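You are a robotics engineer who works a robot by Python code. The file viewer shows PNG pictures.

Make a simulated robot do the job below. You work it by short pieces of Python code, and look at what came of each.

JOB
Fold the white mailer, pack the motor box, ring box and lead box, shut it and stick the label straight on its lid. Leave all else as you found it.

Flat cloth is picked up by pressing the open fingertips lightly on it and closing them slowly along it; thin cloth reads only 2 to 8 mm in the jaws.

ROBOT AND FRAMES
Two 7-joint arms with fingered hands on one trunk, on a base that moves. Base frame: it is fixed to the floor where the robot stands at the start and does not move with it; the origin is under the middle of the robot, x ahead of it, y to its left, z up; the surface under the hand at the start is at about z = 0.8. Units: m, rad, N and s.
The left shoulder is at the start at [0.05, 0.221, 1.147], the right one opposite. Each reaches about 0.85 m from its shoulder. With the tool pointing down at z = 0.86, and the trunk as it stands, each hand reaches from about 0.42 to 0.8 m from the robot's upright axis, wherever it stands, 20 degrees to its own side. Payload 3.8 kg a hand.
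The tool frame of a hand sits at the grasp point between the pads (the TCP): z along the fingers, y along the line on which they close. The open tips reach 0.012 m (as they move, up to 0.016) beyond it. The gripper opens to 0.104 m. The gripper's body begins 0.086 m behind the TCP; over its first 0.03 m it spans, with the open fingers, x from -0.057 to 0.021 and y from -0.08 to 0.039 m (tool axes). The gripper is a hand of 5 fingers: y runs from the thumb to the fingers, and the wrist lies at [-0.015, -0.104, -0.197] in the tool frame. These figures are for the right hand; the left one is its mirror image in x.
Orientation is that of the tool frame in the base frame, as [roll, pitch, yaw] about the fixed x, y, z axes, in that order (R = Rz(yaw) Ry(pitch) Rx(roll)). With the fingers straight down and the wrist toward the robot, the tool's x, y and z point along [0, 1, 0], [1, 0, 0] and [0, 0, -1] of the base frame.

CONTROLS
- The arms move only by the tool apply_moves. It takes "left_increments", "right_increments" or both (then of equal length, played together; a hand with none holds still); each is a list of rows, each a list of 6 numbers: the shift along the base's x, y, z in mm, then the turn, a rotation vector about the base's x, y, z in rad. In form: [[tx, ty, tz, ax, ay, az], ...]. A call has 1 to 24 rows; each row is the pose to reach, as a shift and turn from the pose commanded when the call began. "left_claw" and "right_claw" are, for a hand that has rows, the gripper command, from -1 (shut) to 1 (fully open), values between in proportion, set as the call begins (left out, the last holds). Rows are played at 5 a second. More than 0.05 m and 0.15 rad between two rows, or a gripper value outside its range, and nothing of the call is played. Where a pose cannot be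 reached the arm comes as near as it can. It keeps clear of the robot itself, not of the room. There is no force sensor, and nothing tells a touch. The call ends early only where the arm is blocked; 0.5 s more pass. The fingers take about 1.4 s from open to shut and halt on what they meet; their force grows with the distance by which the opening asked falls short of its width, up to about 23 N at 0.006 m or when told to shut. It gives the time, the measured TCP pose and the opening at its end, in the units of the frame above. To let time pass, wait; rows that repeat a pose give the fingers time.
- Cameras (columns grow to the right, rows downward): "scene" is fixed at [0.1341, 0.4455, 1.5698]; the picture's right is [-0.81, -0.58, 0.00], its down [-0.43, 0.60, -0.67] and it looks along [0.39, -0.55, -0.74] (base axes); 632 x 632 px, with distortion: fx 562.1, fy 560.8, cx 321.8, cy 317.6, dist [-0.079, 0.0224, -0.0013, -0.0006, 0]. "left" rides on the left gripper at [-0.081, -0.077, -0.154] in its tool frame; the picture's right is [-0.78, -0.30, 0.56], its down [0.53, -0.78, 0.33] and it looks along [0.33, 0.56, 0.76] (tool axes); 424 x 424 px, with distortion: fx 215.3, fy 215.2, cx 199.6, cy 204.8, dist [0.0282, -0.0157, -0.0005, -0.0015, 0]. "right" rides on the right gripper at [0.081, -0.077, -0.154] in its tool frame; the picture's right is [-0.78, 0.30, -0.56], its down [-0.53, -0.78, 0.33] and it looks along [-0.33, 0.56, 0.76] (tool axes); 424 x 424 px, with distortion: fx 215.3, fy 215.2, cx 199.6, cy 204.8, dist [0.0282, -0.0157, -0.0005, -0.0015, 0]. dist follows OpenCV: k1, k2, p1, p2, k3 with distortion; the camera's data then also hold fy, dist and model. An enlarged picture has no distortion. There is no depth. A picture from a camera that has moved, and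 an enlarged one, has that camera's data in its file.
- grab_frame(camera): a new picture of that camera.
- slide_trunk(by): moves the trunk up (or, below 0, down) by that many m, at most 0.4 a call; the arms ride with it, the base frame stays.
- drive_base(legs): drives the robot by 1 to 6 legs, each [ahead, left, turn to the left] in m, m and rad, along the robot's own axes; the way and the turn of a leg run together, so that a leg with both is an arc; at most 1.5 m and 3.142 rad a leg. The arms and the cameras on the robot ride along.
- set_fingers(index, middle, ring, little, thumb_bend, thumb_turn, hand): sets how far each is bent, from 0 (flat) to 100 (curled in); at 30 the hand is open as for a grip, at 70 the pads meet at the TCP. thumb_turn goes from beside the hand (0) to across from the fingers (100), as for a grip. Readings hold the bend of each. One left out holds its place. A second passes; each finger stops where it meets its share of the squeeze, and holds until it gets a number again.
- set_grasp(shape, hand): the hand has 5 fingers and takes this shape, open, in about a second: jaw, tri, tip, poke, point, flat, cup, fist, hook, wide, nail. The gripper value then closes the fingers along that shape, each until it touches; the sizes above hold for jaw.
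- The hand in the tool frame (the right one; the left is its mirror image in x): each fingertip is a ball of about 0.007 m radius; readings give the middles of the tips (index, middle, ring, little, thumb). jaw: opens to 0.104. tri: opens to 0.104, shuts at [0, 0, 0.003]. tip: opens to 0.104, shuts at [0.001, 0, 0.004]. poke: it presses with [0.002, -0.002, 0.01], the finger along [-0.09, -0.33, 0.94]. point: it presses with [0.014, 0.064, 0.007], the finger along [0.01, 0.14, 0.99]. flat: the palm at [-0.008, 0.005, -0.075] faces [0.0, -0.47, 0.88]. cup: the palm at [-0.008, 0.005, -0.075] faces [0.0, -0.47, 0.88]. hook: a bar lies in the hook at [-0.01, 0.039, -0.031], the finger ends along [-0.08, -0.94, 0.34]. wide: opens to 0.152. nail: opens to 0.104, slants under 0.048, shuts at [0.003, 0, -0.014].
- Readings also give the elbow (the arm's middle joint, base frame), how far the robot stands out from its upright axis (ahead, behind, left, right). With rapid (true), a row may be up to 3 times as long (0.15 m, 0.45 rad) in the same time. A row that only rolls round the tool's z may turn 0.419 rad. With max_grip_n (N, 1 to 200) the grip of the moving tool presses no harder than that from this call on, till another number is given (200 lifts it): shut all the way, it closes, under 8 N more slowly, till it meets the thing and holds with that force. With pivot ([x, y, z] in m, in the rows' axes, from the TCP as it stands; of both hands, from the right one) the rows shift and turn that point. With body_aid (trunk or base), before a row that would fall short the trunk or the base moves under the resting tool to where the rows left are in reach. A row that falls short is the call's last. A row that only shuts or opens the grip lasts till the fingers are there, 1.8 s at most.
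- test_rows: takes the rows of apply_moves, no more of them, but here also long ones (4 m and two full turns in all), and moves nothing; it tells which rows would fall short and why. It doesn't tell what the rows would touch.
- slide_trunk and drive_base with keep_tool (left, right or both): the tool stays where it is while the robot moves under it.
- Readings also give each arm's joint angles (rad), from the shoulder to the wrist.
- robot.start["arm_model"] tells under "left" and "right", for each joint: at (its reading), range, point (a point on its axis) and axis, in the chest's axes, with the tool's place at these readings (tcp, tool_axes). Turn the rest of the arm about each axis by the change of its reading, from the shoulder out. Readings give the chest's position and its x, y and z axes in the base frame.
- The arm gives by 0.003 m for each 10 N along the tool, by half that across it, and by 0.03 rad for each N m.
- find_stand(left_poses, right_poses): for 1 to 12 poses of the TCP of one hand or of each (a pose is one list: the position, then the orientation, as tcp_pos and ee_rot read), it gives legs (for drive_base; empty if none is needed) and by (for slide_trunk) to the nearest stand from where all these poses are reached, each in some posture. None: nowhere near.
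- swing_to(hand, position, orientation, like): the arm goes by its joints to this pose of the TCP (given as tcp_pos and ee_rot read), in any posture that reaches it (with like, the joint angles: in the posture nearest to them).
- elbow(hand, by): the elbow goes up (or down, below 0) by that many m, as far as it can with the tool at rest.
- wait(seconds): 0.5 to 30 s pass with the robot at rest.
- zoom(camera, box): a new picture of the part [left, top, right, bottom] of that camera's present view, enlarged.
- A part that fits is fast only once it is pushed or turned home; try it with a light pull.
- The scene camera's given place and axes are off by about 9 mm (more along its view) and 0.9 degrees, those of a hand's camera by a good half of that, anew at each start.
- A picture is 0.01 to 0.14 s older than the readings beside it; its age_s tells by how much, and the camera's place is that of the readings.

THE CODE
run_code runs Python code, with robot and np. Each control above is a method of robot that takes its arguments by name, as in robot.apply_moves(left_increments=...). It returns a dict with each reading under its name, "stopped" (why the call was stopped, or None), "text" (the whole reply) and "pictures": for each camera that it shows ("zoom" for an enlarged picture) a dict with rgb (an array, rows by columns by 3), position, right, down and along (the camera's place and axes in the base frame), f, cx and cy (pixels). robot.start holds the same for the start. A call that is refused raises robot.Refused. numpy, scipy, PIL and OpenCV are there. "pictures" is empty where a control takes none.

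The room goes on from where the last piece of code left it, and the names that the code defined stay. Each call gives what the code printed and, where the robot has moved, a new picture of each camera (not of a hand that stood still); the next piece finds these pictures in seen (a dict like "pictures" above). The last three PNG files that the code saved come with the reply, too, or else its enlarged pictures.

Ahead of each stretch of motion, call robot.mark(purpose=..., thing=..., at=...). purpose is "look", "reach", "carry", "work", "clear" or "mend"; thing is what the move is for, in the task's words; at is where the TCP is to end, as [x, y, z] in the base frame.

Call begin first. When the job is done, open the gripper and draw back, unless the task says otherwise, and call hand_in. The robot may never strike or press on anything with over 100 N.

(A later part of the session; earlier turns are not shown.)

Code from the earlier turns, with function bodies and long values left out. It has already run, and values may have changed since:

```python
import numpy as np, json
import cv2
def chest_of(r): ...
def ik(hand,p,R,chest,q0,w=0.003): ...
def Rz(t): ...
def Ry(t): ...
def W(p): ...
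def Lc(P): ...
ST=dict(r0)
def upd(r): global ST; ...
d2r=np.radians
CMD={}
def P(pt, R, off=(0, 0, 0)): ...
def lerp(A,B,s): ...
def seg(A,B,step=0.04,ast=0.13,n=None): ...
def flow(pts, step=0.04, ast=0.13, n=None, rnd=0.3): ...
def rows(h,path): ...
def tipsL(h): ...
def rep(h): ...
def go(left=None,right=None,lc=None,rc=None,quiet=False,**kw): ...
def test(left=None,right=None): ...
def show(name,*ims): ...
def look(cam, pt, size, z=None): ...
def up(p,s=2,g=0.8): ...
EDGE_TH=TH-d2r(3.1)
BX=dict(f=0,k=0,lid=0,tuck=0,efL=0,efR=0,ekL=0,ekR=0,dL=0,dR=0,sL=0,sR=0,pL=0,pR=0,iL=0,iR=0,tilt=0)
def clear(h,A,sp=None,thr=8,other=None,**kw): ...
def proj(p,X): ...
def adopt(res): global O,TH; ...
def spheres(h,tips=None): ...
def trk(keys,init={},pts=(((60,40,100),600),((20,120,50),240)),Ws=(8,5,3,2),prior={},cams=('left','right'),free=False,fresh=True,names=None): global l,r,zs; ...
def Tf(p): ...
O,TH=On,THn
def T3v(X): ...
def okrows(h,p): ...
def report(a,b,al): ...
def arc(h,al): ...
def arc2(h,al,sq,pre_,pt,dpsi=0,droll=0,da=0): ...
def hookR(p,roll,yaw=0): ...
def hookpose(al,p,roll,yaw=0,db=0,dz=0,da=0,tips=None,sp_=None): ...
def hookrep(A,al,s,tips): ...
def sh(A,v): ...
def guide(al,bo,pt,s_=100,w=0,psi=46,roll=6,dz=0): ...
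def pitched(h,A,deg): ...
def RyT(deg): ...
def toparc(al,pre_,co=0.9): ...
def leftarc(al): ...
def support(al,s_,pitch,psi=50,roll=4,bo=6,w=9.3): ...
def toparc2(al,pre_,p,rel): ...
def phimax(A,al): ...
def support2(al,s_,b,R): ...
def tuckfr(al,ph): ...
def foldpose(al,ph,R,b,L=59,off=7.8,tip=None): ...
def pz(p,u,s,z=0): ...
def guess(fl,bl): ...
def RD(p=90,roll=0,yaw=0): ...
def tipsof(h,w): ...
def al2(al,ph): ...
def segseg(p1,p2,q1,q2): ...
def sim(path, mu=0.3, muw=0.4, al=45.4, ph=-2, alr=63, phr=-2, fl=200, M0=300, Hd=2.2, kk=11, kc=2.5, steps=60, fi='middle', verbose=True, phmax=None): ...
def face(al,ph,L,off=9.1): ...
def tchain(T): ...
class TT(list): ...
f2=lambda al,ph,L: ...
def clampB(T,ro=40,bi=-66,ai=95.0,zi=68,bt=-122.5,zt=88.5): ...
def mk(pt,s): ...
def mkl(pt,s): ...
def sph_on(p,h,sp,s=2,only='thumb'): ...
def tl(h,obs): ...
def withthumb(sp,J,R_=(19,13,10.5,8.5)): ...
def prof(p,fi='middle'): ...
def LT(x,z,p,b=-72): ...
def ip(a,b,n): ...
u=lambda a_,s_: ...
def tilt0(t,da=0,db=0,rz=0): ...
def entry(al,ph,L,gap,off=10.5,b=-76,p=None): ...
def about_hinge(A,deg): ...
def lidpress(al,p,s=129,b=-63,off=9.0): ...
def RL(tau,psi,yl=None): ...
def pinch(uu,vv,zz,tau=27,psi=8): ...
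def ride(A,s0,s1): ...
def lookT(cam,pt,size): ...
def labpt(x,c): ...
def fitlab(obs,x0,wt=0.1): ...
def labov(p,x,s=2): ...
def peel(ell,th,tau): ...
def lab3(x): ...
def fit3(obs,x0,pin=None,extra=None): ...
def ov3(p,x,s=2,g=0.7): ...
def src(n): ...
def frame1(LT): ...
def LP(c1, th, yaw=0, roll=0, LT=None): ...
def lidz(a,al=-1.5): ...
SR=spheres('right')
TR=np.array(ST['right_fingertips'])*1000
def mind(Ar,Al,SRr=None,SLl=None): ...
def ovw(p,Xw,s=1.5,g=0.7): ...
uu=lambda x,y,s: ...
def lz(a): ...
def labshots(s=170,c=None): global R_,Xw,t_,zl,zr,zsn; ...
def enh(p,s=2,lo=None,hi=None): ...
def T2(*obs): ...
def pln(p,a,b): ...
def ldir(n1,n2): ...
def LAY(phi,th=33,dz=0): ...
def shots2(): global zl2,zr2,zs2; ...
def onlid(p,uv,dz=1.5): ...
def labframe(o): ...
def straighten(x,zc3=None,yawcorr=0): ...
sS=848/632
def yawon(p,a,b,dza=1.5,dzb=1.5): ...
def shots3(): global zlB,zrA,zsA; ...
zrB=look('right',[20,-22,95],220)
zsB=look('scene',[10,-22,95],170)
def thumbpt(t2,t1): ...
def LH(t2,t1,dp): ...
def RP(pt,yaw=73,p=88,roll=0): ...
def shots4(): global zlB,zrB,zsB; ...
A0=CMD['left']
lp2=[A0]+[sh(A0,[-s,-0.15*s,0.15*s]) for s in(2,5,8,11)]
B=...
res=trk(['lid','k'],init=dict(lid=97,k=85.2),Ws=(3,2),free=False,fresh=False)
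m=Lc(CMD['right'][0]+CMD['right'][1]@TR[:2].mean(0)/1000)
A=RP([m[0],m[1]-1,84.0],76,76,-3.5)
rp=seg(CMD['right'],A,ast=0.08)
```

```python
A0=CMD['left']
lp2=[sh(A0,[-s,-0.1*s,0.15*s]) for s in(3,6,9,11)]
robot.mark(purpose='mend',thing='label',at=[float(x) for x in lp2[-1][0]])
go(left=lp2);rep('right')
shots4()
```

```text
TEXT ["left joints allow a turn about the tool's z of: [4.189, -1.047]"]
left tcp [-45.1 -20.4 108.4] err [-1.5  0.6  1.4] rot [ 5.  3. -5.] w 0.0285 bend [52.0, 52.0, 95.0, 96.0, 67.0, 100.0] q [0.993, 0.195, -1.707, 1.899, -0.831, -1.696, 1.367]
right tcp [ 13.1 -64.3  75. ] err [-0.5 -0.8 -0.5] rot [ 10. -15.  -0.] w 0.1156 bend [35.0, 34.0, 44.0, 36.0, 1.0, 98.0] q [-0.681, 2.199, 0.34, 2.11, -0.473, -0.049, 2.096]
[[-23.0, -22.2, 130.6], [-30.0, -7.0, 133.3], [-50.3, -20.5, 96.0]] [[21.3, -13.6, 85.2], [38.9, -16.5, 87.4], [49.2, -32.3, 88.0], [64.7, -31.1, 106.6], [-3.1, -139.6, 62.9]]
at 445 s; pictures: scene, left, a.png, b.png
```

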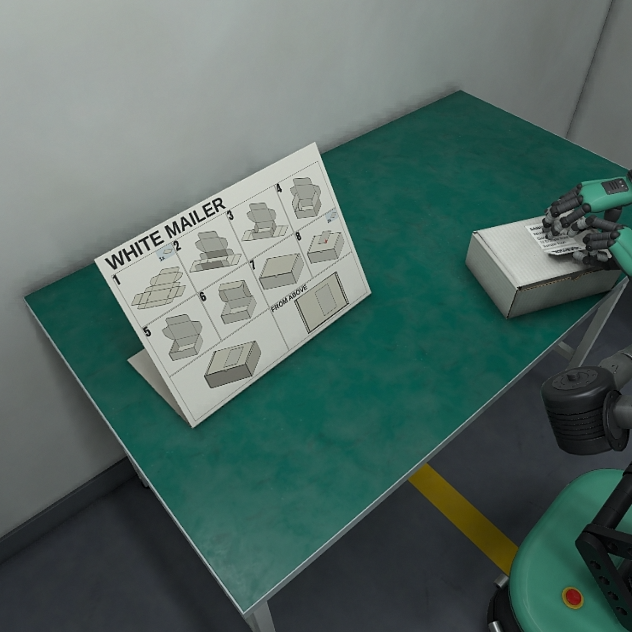

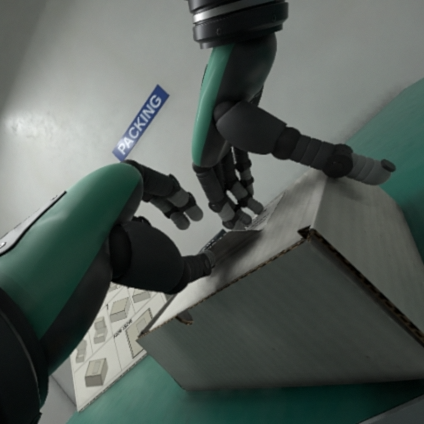

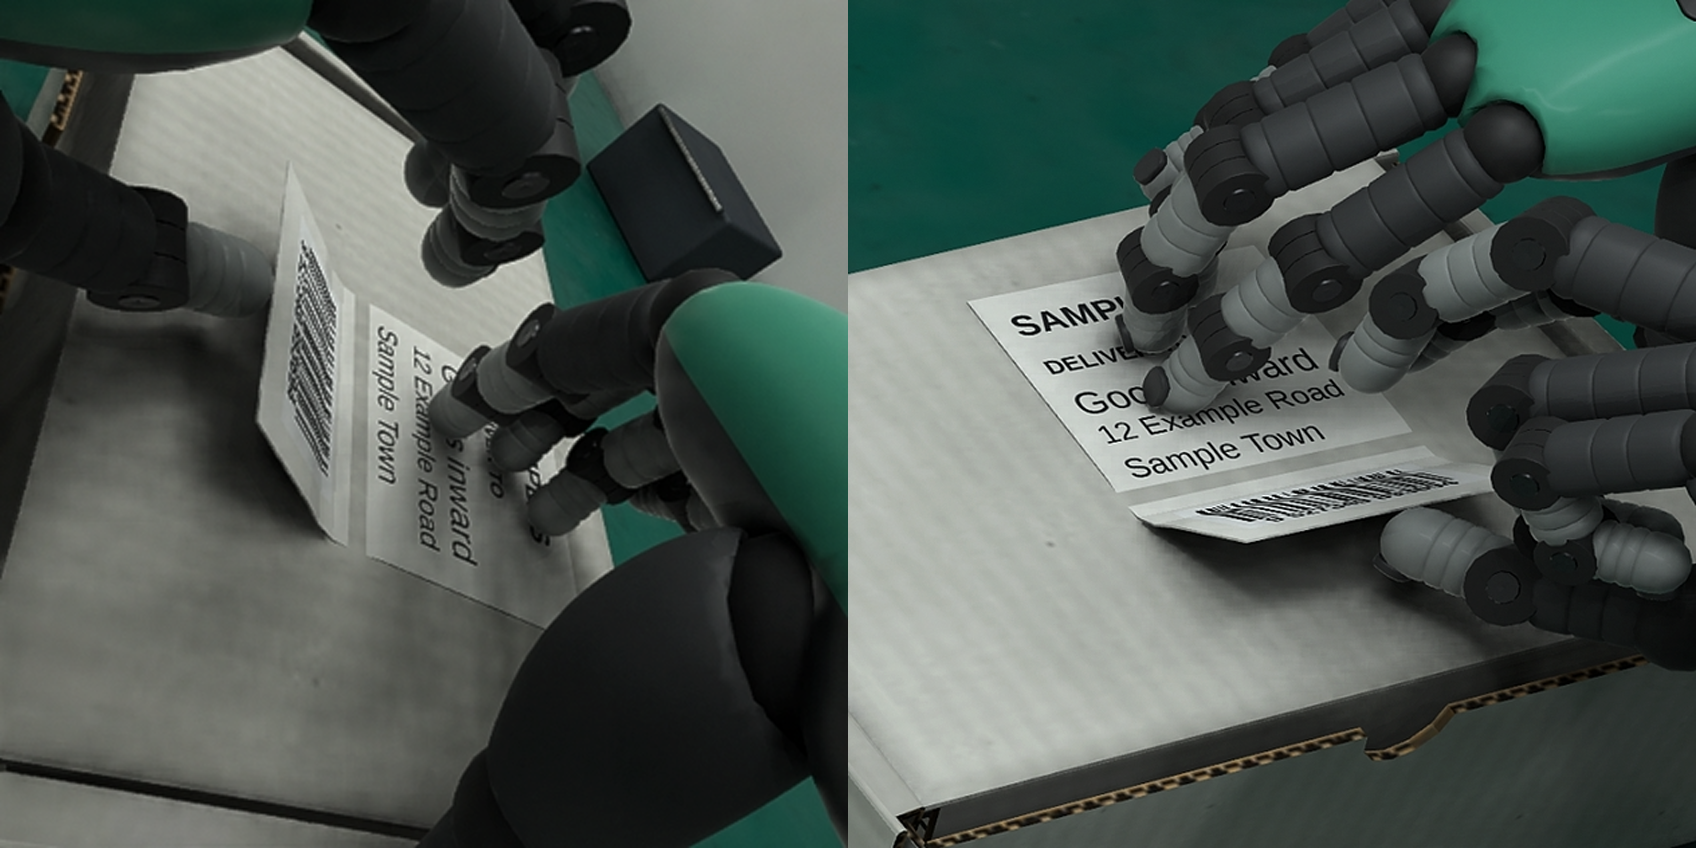

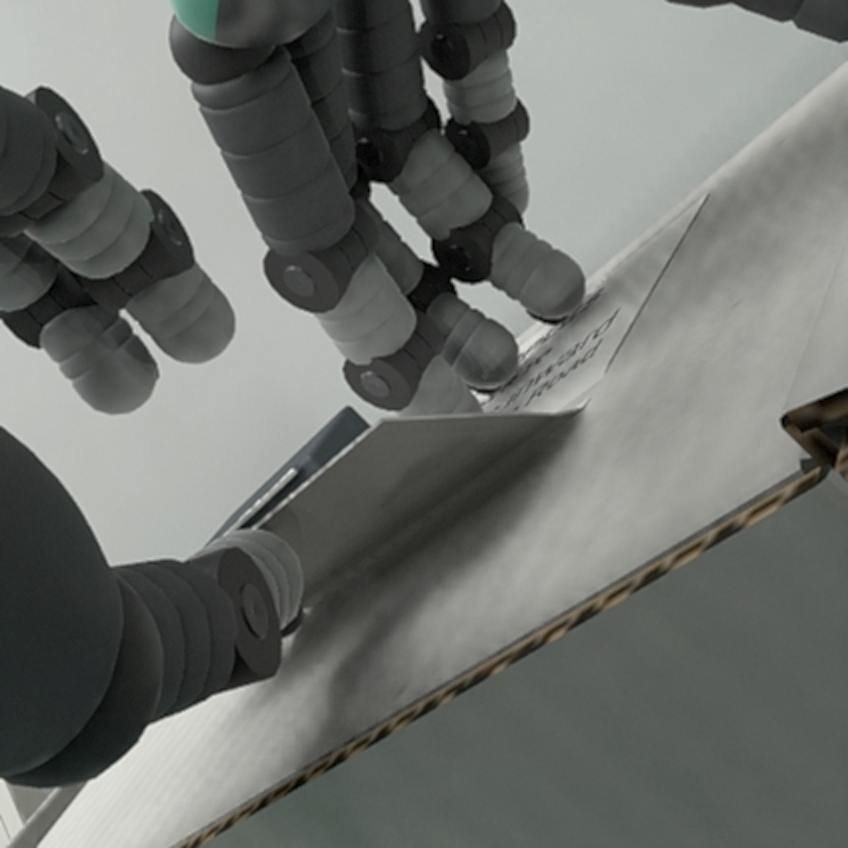

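```python
A0=CMD['left']
lp2=[sh(A0,[-s,0,0.2*s]) for s in(5,12,20,30)]
robot.mark(purpose='clear',thing='label',at=[float(x) for x in lp2[-1][0]])
go(left=lp2)
shots4()
```

```text
TEXT ["left joints allow a turn about the tool's z of: [4.363, -1.047]"]
left tcp [-73.6 -21.2 114. ] err [ 0.  -0.2  1. ] rot [ 8.  2. -4.] w 0.0285 bend [52.0, 52.0, 95.0, 96.0, 67.0, 100.0] q [0.916, 0.237, -1.691, 2.0, -0.916, -1.717, 1.295]
[[-51.5, -23.1, 136.2], [-58.5, -7.8, 139.0], [-78.8, -21.2, 101.6]] [[19.9, -11.9, 84.2], [42.2, -19.2, 87.3], [49.5, -32.7, 87.8], [65.0, -31.5, 106.4], [-3.0, -139.9, 62.9]]
at 447 s; pictures: scene, left, a.png, b.png
```

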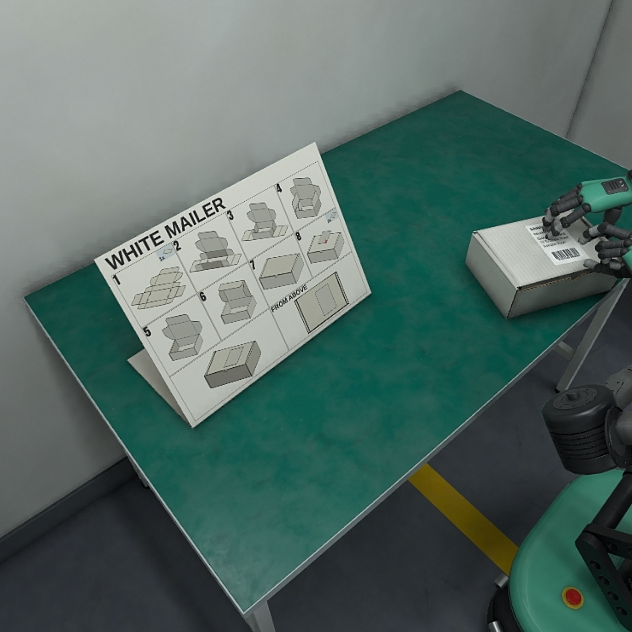

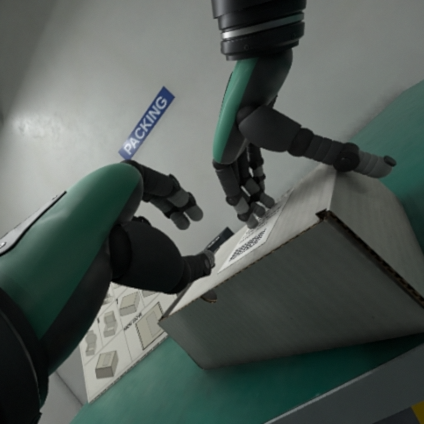

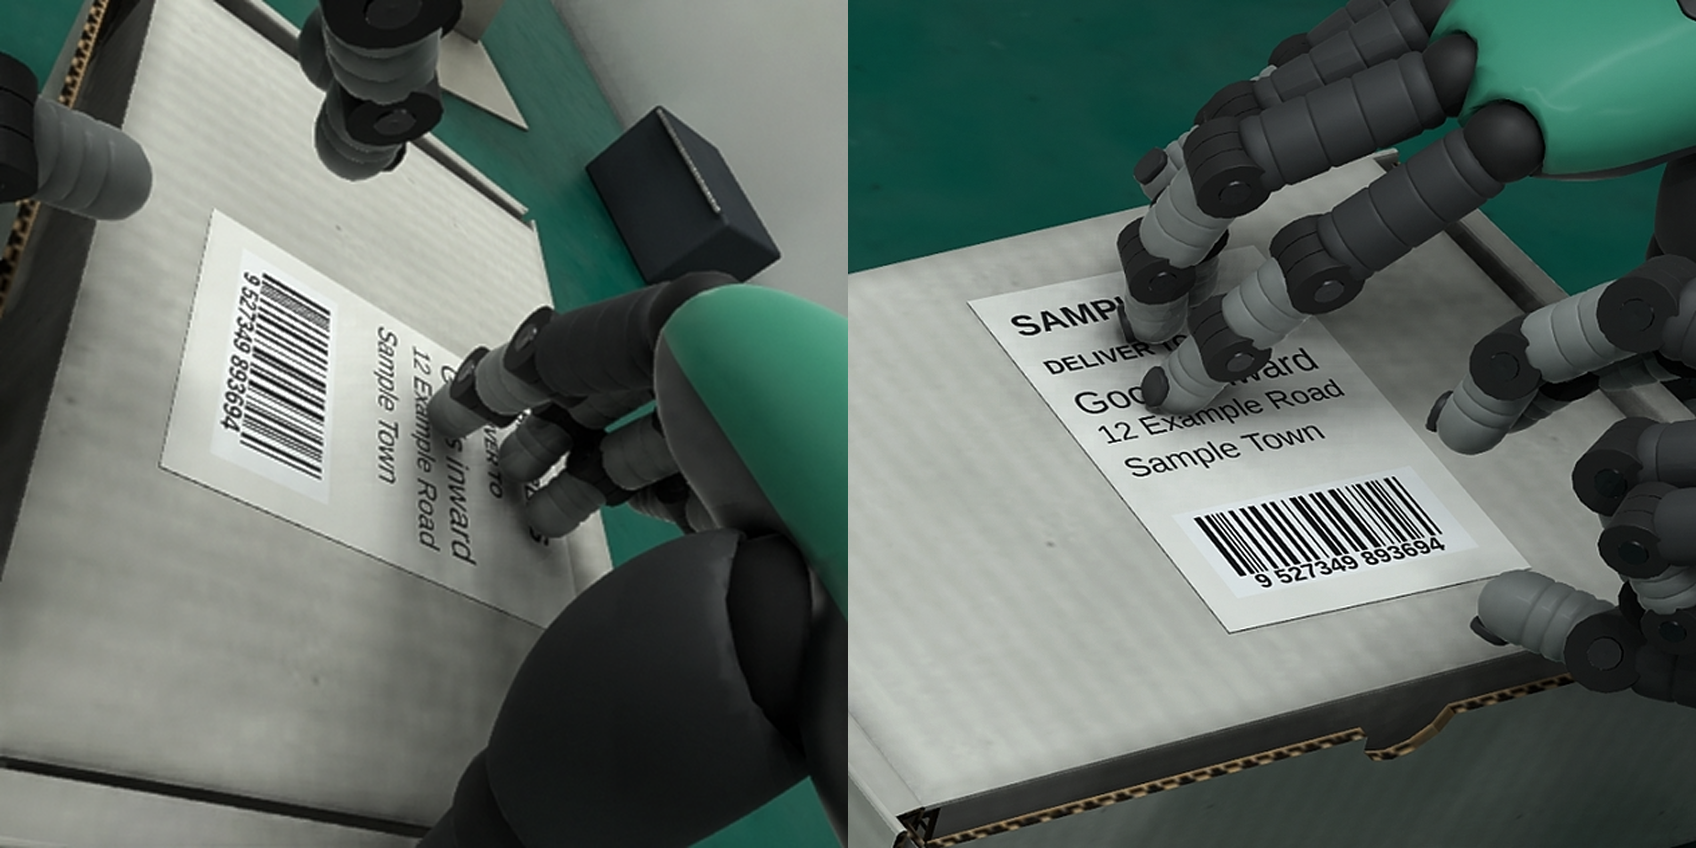

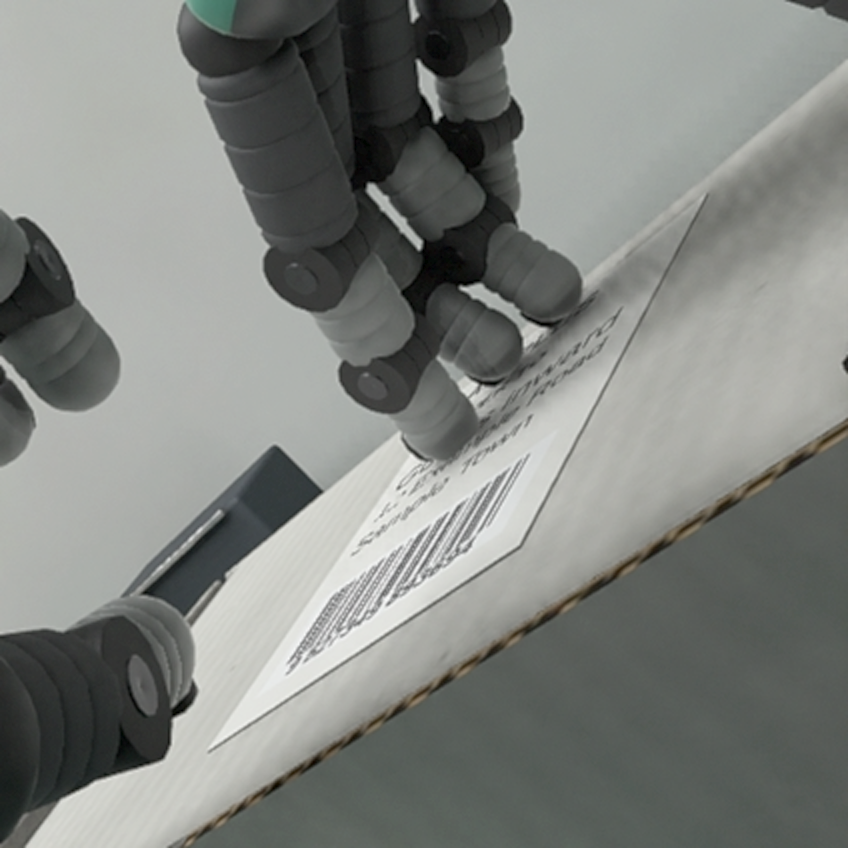

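```python
AL=-1.2
def ang(p,a,b,dz=0.6):
    A_,B_=onlid(p,a,dz),onlid(p,b,dz);d=A_-B_;t=np.degrees(np.arctan2(d[1],d[0]));return A_.round(1).tolist(),B_.round(1).tolist(),round(np.linalg.norm(d),1),round((t+45)%90-45,2)
print('scene L edge',ang(zsB,uu(120,301,sS),uu(382,632,sS)));print('scene near edge',ang(zsB,uu(382,632,sS),uu(683,569,sS)))
print('scene lid back',ang(zsB,uu(0,273,sS),uu(290,211,sS),0));print('scene lid front',ang(zsB,uu(77,808,sS),uu(640,672,sS),0))
print('right near',ang(zrB,uu(215,208,2),uu(160,467,2)));print('right R edge',ang(zrB,uu(160,467,2),uu(545,627,2)))
print('right lid side',ang(zrB,uu(0,758,2),uu(420,830,2),0));print('right lid front',ang(zrB,uu(0,575,2),uu(157,0,2),0))
rep('right');print(ST['right_fingertips'])
```

```text
scene L edge ([66.8, 12.9, 80.4], [-48.0, 19.2, 78.0], np.float64(115.0), np.float64(-3.13))
scene near edge ([-48.0, 19.2, 78.0], [-51.9, -56.0, 77.9], np.float64(75.3), np.float64(-2.92))
scene lid back ([85.1, 33.7, 80.1], [83.4, -44.5, 80.1], np.float64(78.2), np.float64(-1.25))
scene lid front ([-73.0, 111.1, 76.8], [-75.9, -27.5, 76.8], np.float64(138.6), np.float64(-1.19))
right near ([-46.9, 19.3, 78.0], [-50.8, -56.8, 77.9], np.float64(76.2), np.float64(-2.92))
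right R edge ([-50.8, -56.8, 77.9], [50.0, -60.1, 80.0], np.float64(100.9), np.float64(-1.87))
right lid side ([-66.2, -109.6, 77.0], [6.6, -109.9, 78.5], np.float64(72.9), np.float64(-0.24))
right lid front ([-72.0, -84.7, 76.9], [-71.0, 89.5, 76.9], np.float64(174.3), np.float64(-0.33))
right tcp [ 13.3 -64.7  74.9] err [-0.2 -1.1 -0.6] rot [  8. -15.  -2.] w 0.1158 bend [35.0, 35.0, 44.0, 36.0, 1.0, 98.0] q [-0.679, 2.199, 0.339, 2.11, -0.473, -0.049, 2.096]
[[0.0066, 0.0534, 0.0039], [-0.017, 0.0526, 0.0022], [-0.0276, 0.0417, -0.0004], [-0.0435, 0.0512, -0.016], [-0.0029, -0.0775, -0.0077]]
at 447 s; pictures: none, as the robot has not moved
```

```python
Rr=CMD['right'][1]
def RT(a,z,b=-17.5): return P([a,b,z],Rr,TR[:2].mean(0))
def dab(a,z,hold=1): return [RT(a,z+9),RT(a,z+3),RT(a,z)]+[RT(a,z)]*hold
rp=[RT(28,94),RT(10,100),RT(-12,100),RT(-28,97)]+dab(-31,81.5)
Rl=Rz(TH)@Ry(d2r(-5))@Rz(-TH)@CMD['left'][1]
def LQ(a,b,z): return (W([a,b,z]),Rl)
lp=flow([CMD['left'],LQ(-118,-14,112),LQ(-116,-10,52)],n=len(rp))
SLc=spheres('left',np.array([[-8,5.4,3.6],[9.3,5.6,2.6],[24.9,-4.4,-66.2],[37.3,-6.3,-71.2],[0.4,-5.9,3.1]])/1000) if False else None
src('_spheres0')
```

```text
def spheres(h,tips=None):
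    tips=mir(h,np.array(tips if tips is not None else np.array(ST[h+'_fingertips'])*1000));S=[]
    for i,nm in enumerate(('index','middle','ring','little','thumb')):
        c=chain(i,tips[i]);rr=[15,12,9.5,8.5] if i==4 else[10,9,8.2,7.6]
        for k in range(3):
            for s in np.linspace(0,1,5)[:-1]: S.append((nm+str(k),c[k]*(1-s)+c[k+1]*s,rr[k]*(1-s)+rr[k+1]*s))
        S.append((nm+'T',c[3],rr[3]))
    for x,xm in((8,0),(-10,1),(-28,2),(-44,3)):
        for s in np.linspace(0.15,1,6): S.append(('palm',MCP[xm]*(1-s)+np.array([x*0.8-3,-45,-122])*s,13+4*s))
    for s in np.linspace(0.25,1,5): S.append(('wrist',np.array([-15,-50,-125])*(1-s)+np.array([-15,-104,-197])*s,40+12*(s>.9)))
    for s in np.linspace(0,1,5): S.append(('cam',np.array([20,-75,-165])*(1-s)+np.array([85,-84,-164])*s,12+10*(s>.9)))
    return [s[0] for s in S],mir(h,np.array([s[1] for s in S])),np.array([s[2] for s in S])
at 447 s; pictures: none, as the robot has not moved
```

```python
SL=spheres('left');TLi=np.array(ST['left_fingertips'][0])*1000;Rl=CMD['left'][1]
def LQ(a,b,z): return P([a,b,z],Rl,TLi)
rp=[RT(28,93),RT(14,99),RT(-8,100),RT(-26,97)]+dab(-31,81.5)
lp=flow([CMD['left'],LQ(-108,-18,128),LQ(-106,-15,60)],n=len(rp),rnd=0.2)
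print(okrows('left',lp),okrows('right',rp))
for A,B in zip(rp,lp): print(Lc(A[0]+A[1]@TR[1]/1000).round(0),Lc(B[0]+B[1]@TLi/1000).round(0),mind(A,B),clear('right',A,sp=SR,thr=8),clear('left',B,thr=14))
test(left=lp,right=rp)
```

```text
True True
[ 36. -22.  93.] [-66. -21. 133.] (58, 'index0', 'indexT') ['lid:middleT 7', 'sR:thumb2 7'] ['f:thumbT 12']
[ 22. -22.  99.] [-81. -20. 131.] (61, 'index0', 'index2') ['sR:thumbT 7'] []
[ -0. -22. 100.] [-96. -19. 129.] (55, 'index0', 'indexT') ['sR:thumbT 7'] []
[-18. -22.  97.] [-107.  -18.  120.] (50, 'index0', 'index2') ['sR:thumbT 7'] []
[-23. -22.  90.] [-107.  -17.  105.] (48, 'index1', 'indexT') ['lid:middleT 6', 'sR:thumb2 7', 'pR:thumb2 8'] []
[-23. -22.  84.] [-107.  -16.   90.] (50, 'index1', 'indexT') ['lid:middleT 0', 'sR:thumb2 6', 'pR:thumb2 8'] []
[-23. -22.  81.] [-106.  -16.   75.] (53, 'index2', 'indexT') ['lid:middleT -3', 'sR:thumb2 6', 'pR:thumb2 8'] ['f:indexT 13']
[-23. -22.  81.] [-106.  -15.   60.] (56, 'indexT', 'indexT') ['lid:middleT -3', 'sR:thumb2 6', 'pR:thumb2 8'] ['f:indexT 14']
every row is in reach
left fingertips at the last pose, as now bent (base frame): [[0.17, -0.409, 0.859], [0.173, -0.393, 0.862], [0.107, -0.366, 0.865], [0.103, -0.355, 0.87], [0.149, -0.392, 0.825]]
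right fingertips at the last pose, as now bent (base frame): [[0.228, -0.444, 0.879], [0.242, -0.462, 0.883], [0.241, -0.478, 0.882], [0.254, -0.484, 0.901], [0.136, -0.537, 0.858]]
at 447 s; pictures: scene
```

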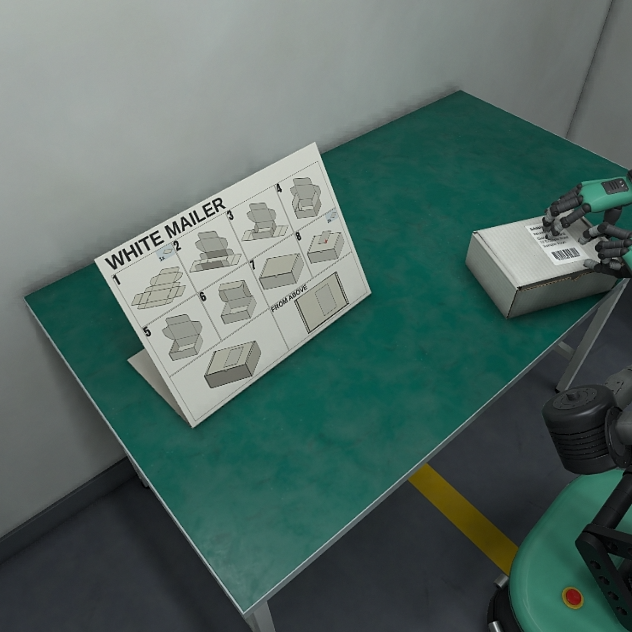

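```python
robot.mark(purpose='work',thing='label',at=[float(x) for x in rp[-1][0]])
go(left=lp,right=rp)
zrB=look('right',[0,-22,80],220);zsB=look('scene',[-10,0,70],300)
show('a',up(zrB,2,1.1),up(zsB,848/632,1.1));print(tipsL('left').round(1)[[0,1,4]].tolist(),tipsL('right').round(1).tolist())
```

```text
TEXT ["left joints allow a turn about the tool's z of: [4.363, -1.396]", "right joints allow a turn about the tool's z of: [2.094, -2.793]"]
left tcp [-129.3  -14.2   37.2] err [-1.3 -0.8 -0.6] rot [ 7.  1. -4.] w 0.0285 bend [52.0, 52.0, 95.0, 96.0, 67.0, 100.0] q [0.695, 0.34, -1.752, 1.948, -1.159, -1.679, 1.414]
right tcp [-45.8 -65.4  74.7] err [ 0.  -1.4  1.7] rot [ 14. -13.  -1.] w 0.1159 bend [35.0, 36.0, 44.0, 36.0, 1.0, 98.0] q [-0.579, 2.264, 0.211, 2.311, -0.49, -0.234, 2.149]
[[-107.3, -16.0, 59.4], [-114.3, -0.8, 62.2], [-134.5, -14.2, 24.8]] [[-39.2, -12.7, 84.3], [-16.8, -21.8, 87.8], [-9.7, -34.3, 87.2], [6.0, -32.3, 106.3], [-61.9, -139.7, 61.9]]
at 449 s; pictures: scene, right, left, a.png
```

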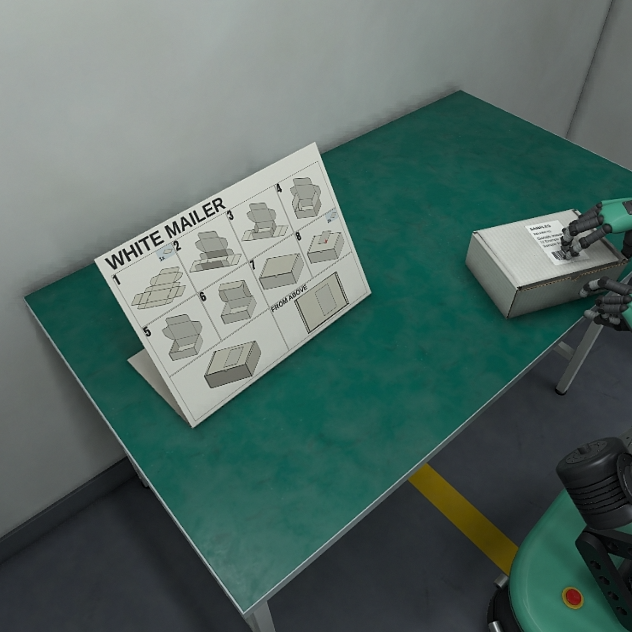

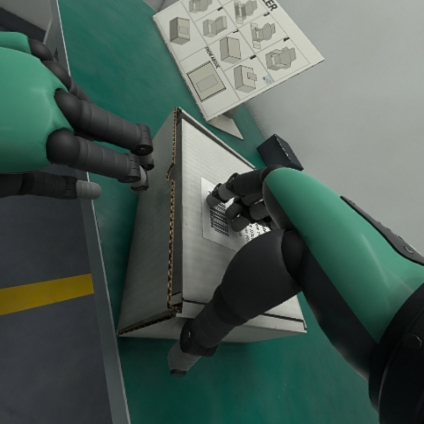

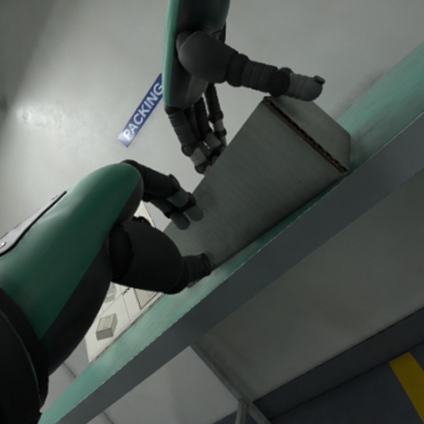

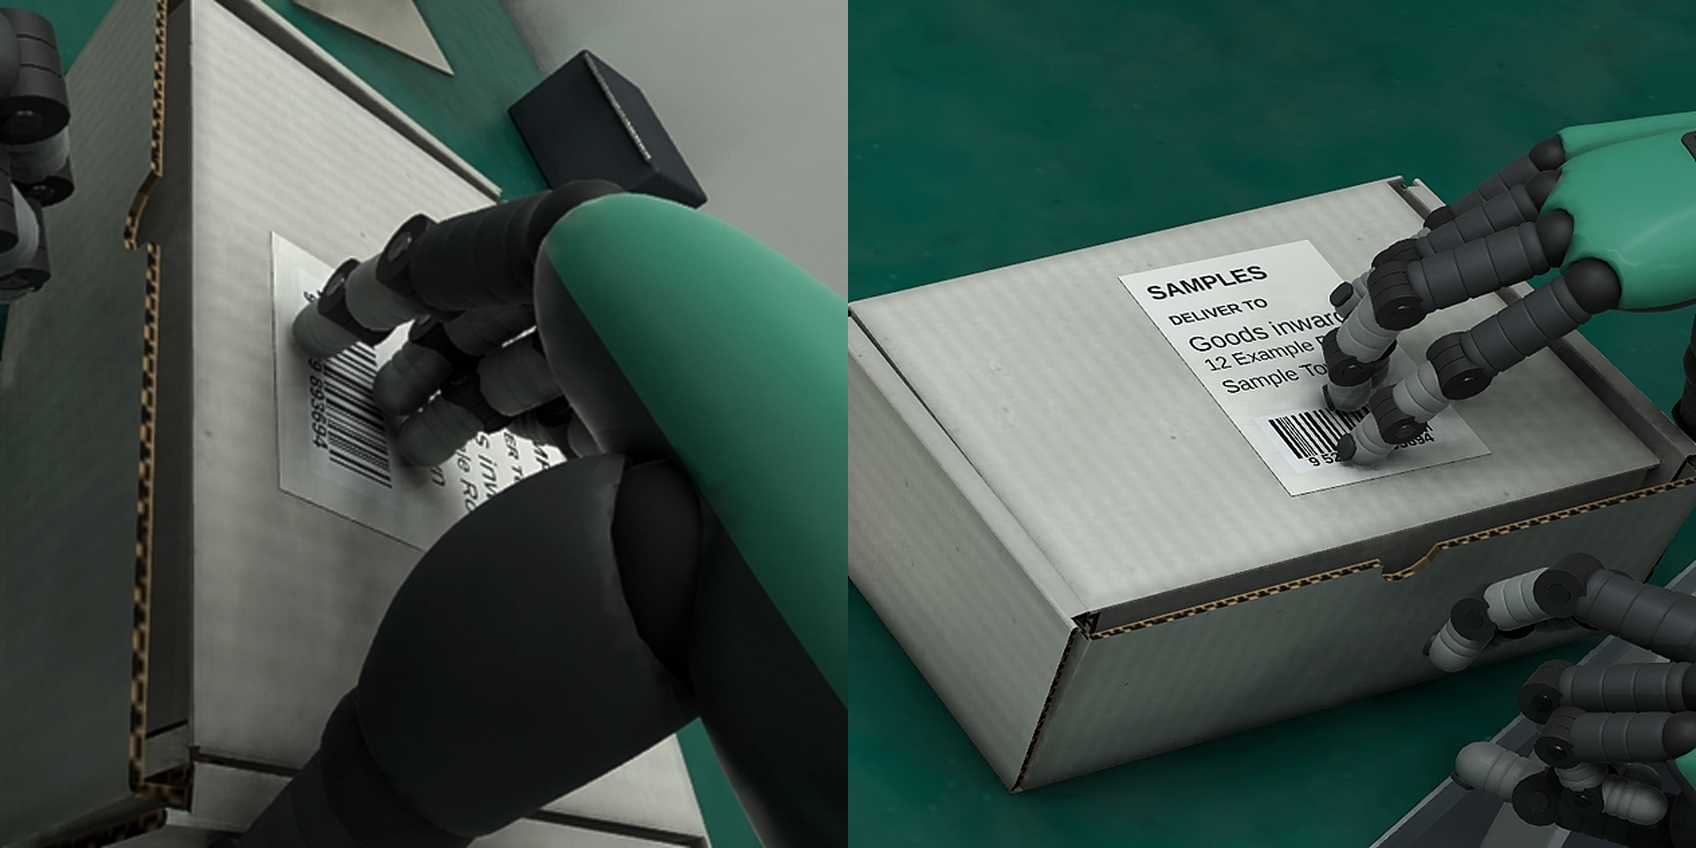

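```python
def dab(a,z): return [RT(a,z+10),RT(a,z+4),RT(a,z),RT(a,z)]
rp=[RT(-31,79.2),RT(-31,79.2),RT(-30,89),RT(-16,96)]+dab(1.5,80.2)+[RT(2.5,90),RT(19,97)]+dab(38.5,81.2)+[RT(38.5,92),RT(38,112,-20),RT(38,136,-26)]
print(okrows('right',rp),min(mind(A,CMD['left'])[0] for A in rp))
robot.mark(purpose='work',thing='label',at=[float(x) for x in RT(38.5,81.2)[0]])
go(right=rp)
zrB=look('right',[0,-22,80],260);zsB=look('scene',[-10,0,70],330)
show('a',up(zrB,2,1.1),up(zsB,848/632,1.1));print(tipsL('right').round(1).tolist())
```

```text
True 55
TEXT ["right joints allow a turn about the tool's z of: [2.618, -6.283]"]
right tcp [ 22.9 -72.7 126.5] err [-0.3 -0.3 -1. ] rot [ 4. -7. -2.] w 0.1151 bend [36.0, 37.0, 45.0, 36.0, 1.0, 98.0] q [-0.463, 2.208, 0.246, 2.124, -0.421, 0.07, 2.129]
[[29.0, -20.7, 135.2], [53.7, -29.8, 138.3], [59.1, -41.6, 138.5], [74.9, -39.4, 157.5], [6.7, -147.2, 114.5]]
at 453 s; pictures: scene, right, a.png
```

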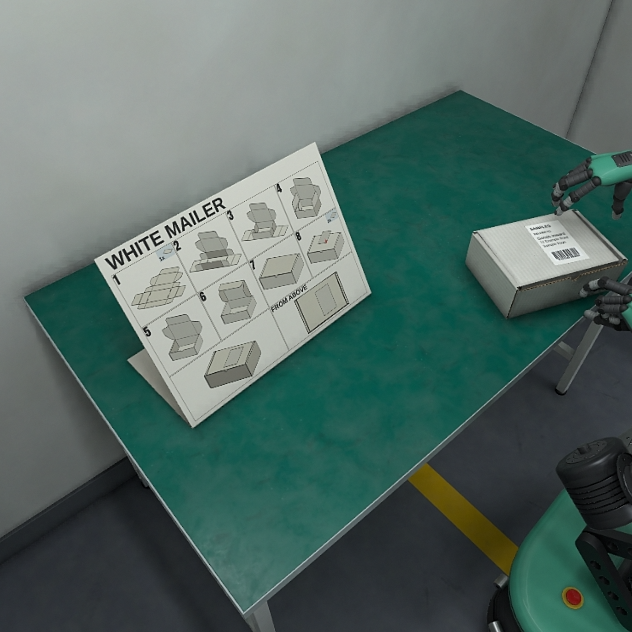

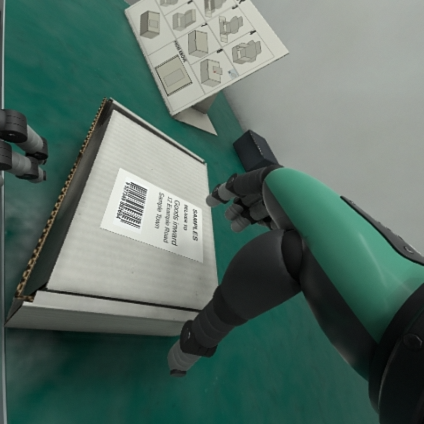

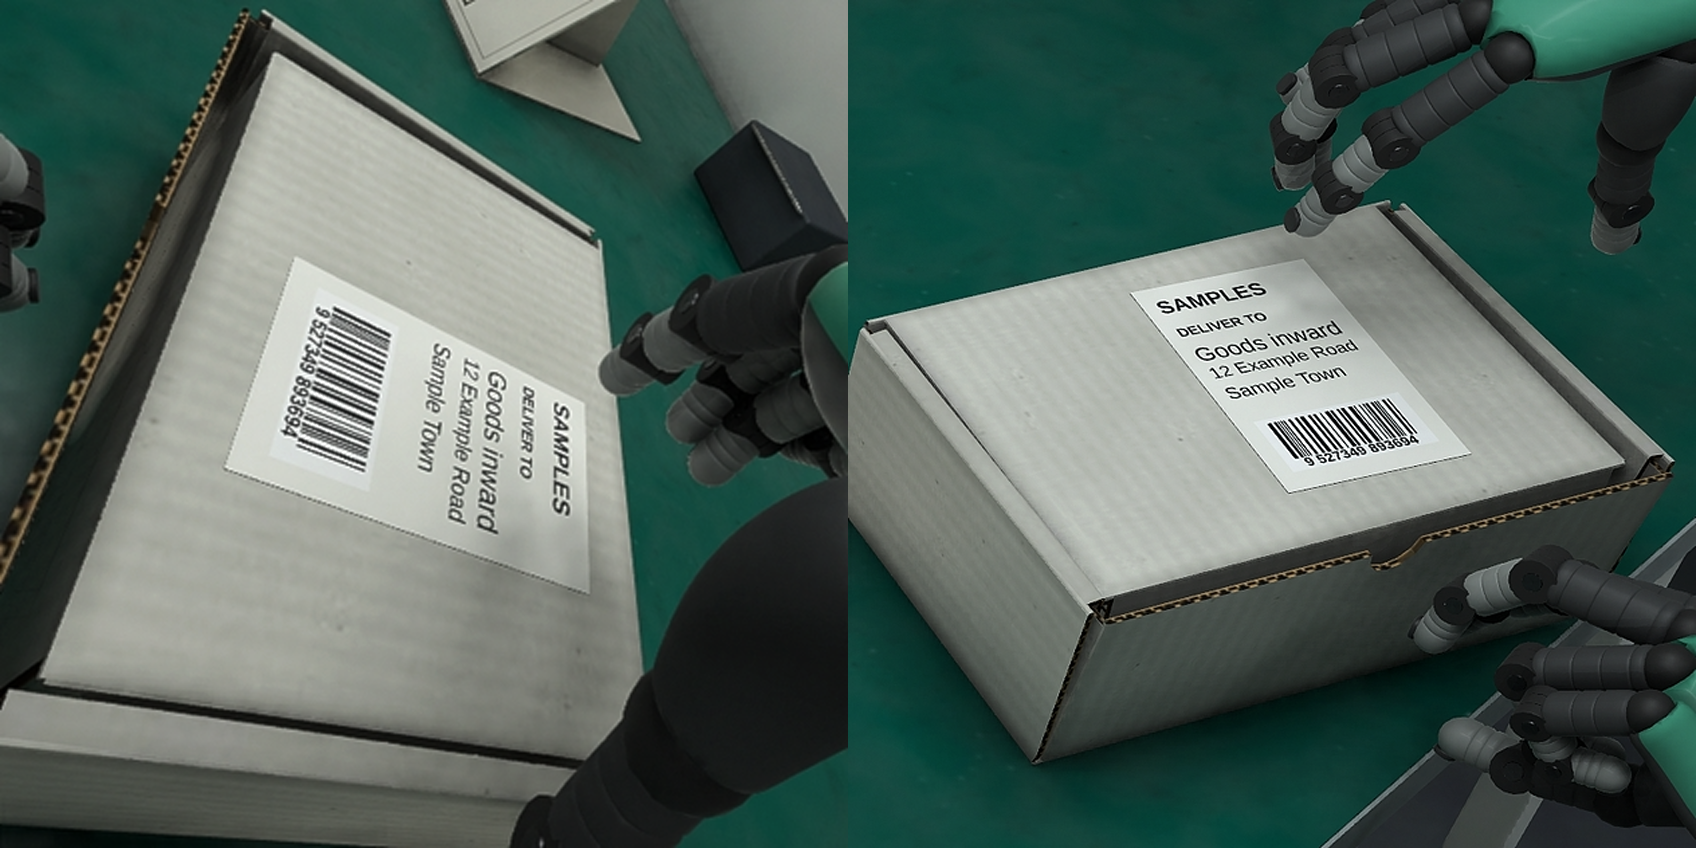

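```python
zq=look('right',[5,-22,79],170);zq2=look('scene',[5,-22,79],260)
def rect(p,S=4,al=-1.6,dz=0.3):
    aa=np.arange(100,-100,-1/S);bb=np.arange(135,-135,-1/S);A_,B_=np.meshgrid(aa,bb,indexing='ij')
    X=np.c_[A_.ravel(),B_.ravel(),lidz(A_.ravel(),al)+dz];Xw_=O+X/1000@Rz(TH).T;uv=proj(p,Xw_).reshape(*A_.shape,2).astype(np.float32)
    return cv2.remap(p['rgb'],uv[...,0],uv[...,1],cv2.INTER_CUBIC)
im1=rect(zrB,3.2);im2=rect(zsB,3.2)
show('a',im1,im2)
def edges(im,S=3.2):
    g=cv2.GaussianBlur(im.astype(np.float32).mean(2),(0,0),1.0);out={}
    def fitl(name,horiz,c,lo,hi,w=7):
        pts=[]
        for t in np.arange(lo,hi,1.0):
            if horiz: i0,i1=int((100-c-w)*S),int((100-c+w)*S);s=g[i0:i1,int((135-t)*S)];k=np.abs(np.gradient(s)).argmax();pts.append((t,100-(i0+k)/S))
            else: j0,j1=int((135-c-w)*S),int((135-c+w)*S);s=g[int((100-t)*S),j0:j1];k=np.abs(np.gradient(s)).argmax();pts.append((t,135-(j0+k)/S))
        pts=np.array(pts);m=np.ones(len(pts),bool)
        for th in(3,1.5,0.8,0.5):
            co=np.polyfit(pts[m,0],pts[m,1],1);m=np.abs(np.polyval(co,pts[:,0])-pts[:,1])<th
            if m.sum()<5:return
        out[name]=(round(float(np.degrees(-co[0] if horiz else co[0])),2),round(float(np.polyval(co,(lo+hi)/2)),1),int(m.sum()),len(pts))
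    fitl('lab near',1,-50,-52,14,4);fitl('lab far',1,65,-55,8,4);fitl('lab L',0,16.5,-45,58,4);fitl('lab R',0,-59,-48,58,4)
    fitl('lid front',1,-72,-100,100,5);fitl('lid back',1,84,-60,100,5);fitl('lid R',0,-110,-65,40,2.5)
    return out
print(edges(im1));print(edges(im2))
```

```text
{'lab near': (-2.5, -48.8, 66, 66), 'lab far': (-2.44, 65.9, 63, 63), 'lab L': (-2.35, 20.0, 60, 103), 'lab R': (-2.15, -56.5, 97, 106), 'lid front': (0.01, -71.6, 200, 200), 'lid back': (0.05, 84.8, 140, 160), 'lid R': (-0.45, -109.7, 105, 105)}
{'lab near': (-2.58, -48.2, 66, 66), 'lab far': (-2.64, 66.0, 63, 63), 'lab L': (-2.72, 15.6, 103, 103), 'lab R': (-2.7, -60.4, 106, 106), 'lid front': (-0.09, -71.8, 200, 200), 'lid back': (-0.13, 84.8, 160, 160), 'lid R': (-0.06, -109.4, 105, 105)}
at 453 s; pictures: a.png
```

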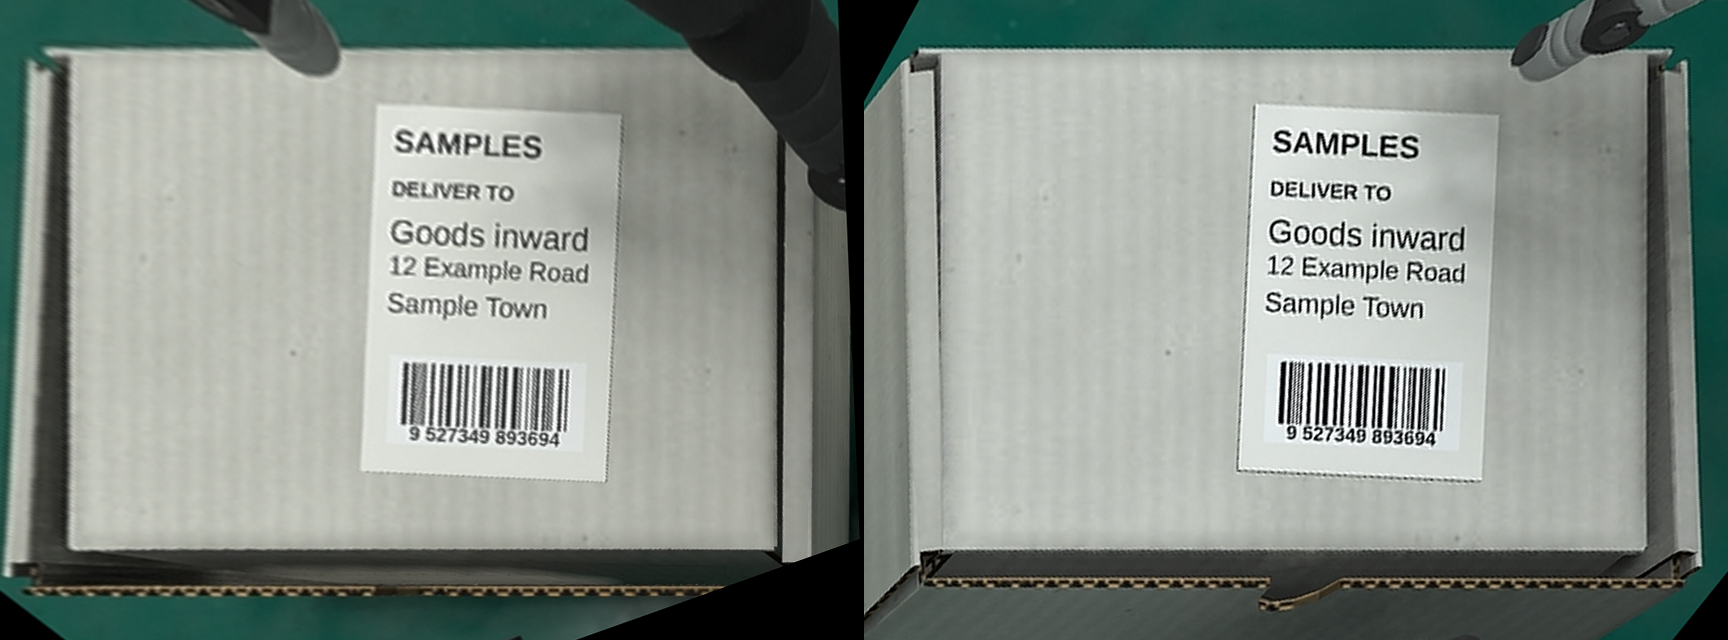

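```python
lp=[LQ(a,-15+0.12*(a+106),60) for a in(-98,-90,-80,-68,-55,-42,-31,-24,-22)]
AF_R=sh(CMD['right'],[-10,-70,60])
rp=seg(CMD['right'],AF_R,n=len(lp))
print(min(mind(A,B)[0] for A,B in zip(rp,lp)))
print(robot.test_rows(left_increments=rows('left',lp),right_increments=rows('right',rp))['text'].split('\n')[0])
for B in (lp[0],lp[-1]):
    nm,C,rr=SL;Y=T3v(C/1000@B[1].T+B[0]);d=Y[:,2]-rr;print(nm[d.argmin()],d.min().round(0))
robot.mark(purpose='mend',thing='white mailer',at=[float(x) for x in lp[-1][0]])
go(left=lp,right=rp,rc=1)
zsB=look('scene',[60,0,60],360);zrB=look('right',[60,-10,70],330)
show('a',up(zrB,2,1.1),up(zsB,848/632,1.1))
```

```text
113
every row is in reach
wrist 6.0
wrist 6.0
TEXT ["left joints allow a turn about the tool's z of: [4.363, -1.222]", "right joints allow a turn about the tool's z of: [0.698, -5.934]"]
left tcp [-44.2  -3.9  39.4] err [-0.2 -0.5  1.6] rot [ 7.  1. -2.] w 0.0283 bend [53.0, 52.0, 95.0, 96.0, 67.0, 100.0] q [0.778, 0.244, -1.632, 1.751, -1.03, -1.527, 1.461]
right tcp [  13.  -143.5  186.2] err [-0.2 -1.1 -1.3] rot [ 6. -8. -2.] w 0.1038 bend [30.0, 30.0, 30.0, 34.0, 30.0, 97.0] q [0.122, 2.089, -0.176, 2.22, -0.49, 0.323, 2.155]
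at 455 s; pictures: scene, right, left, a.png
```

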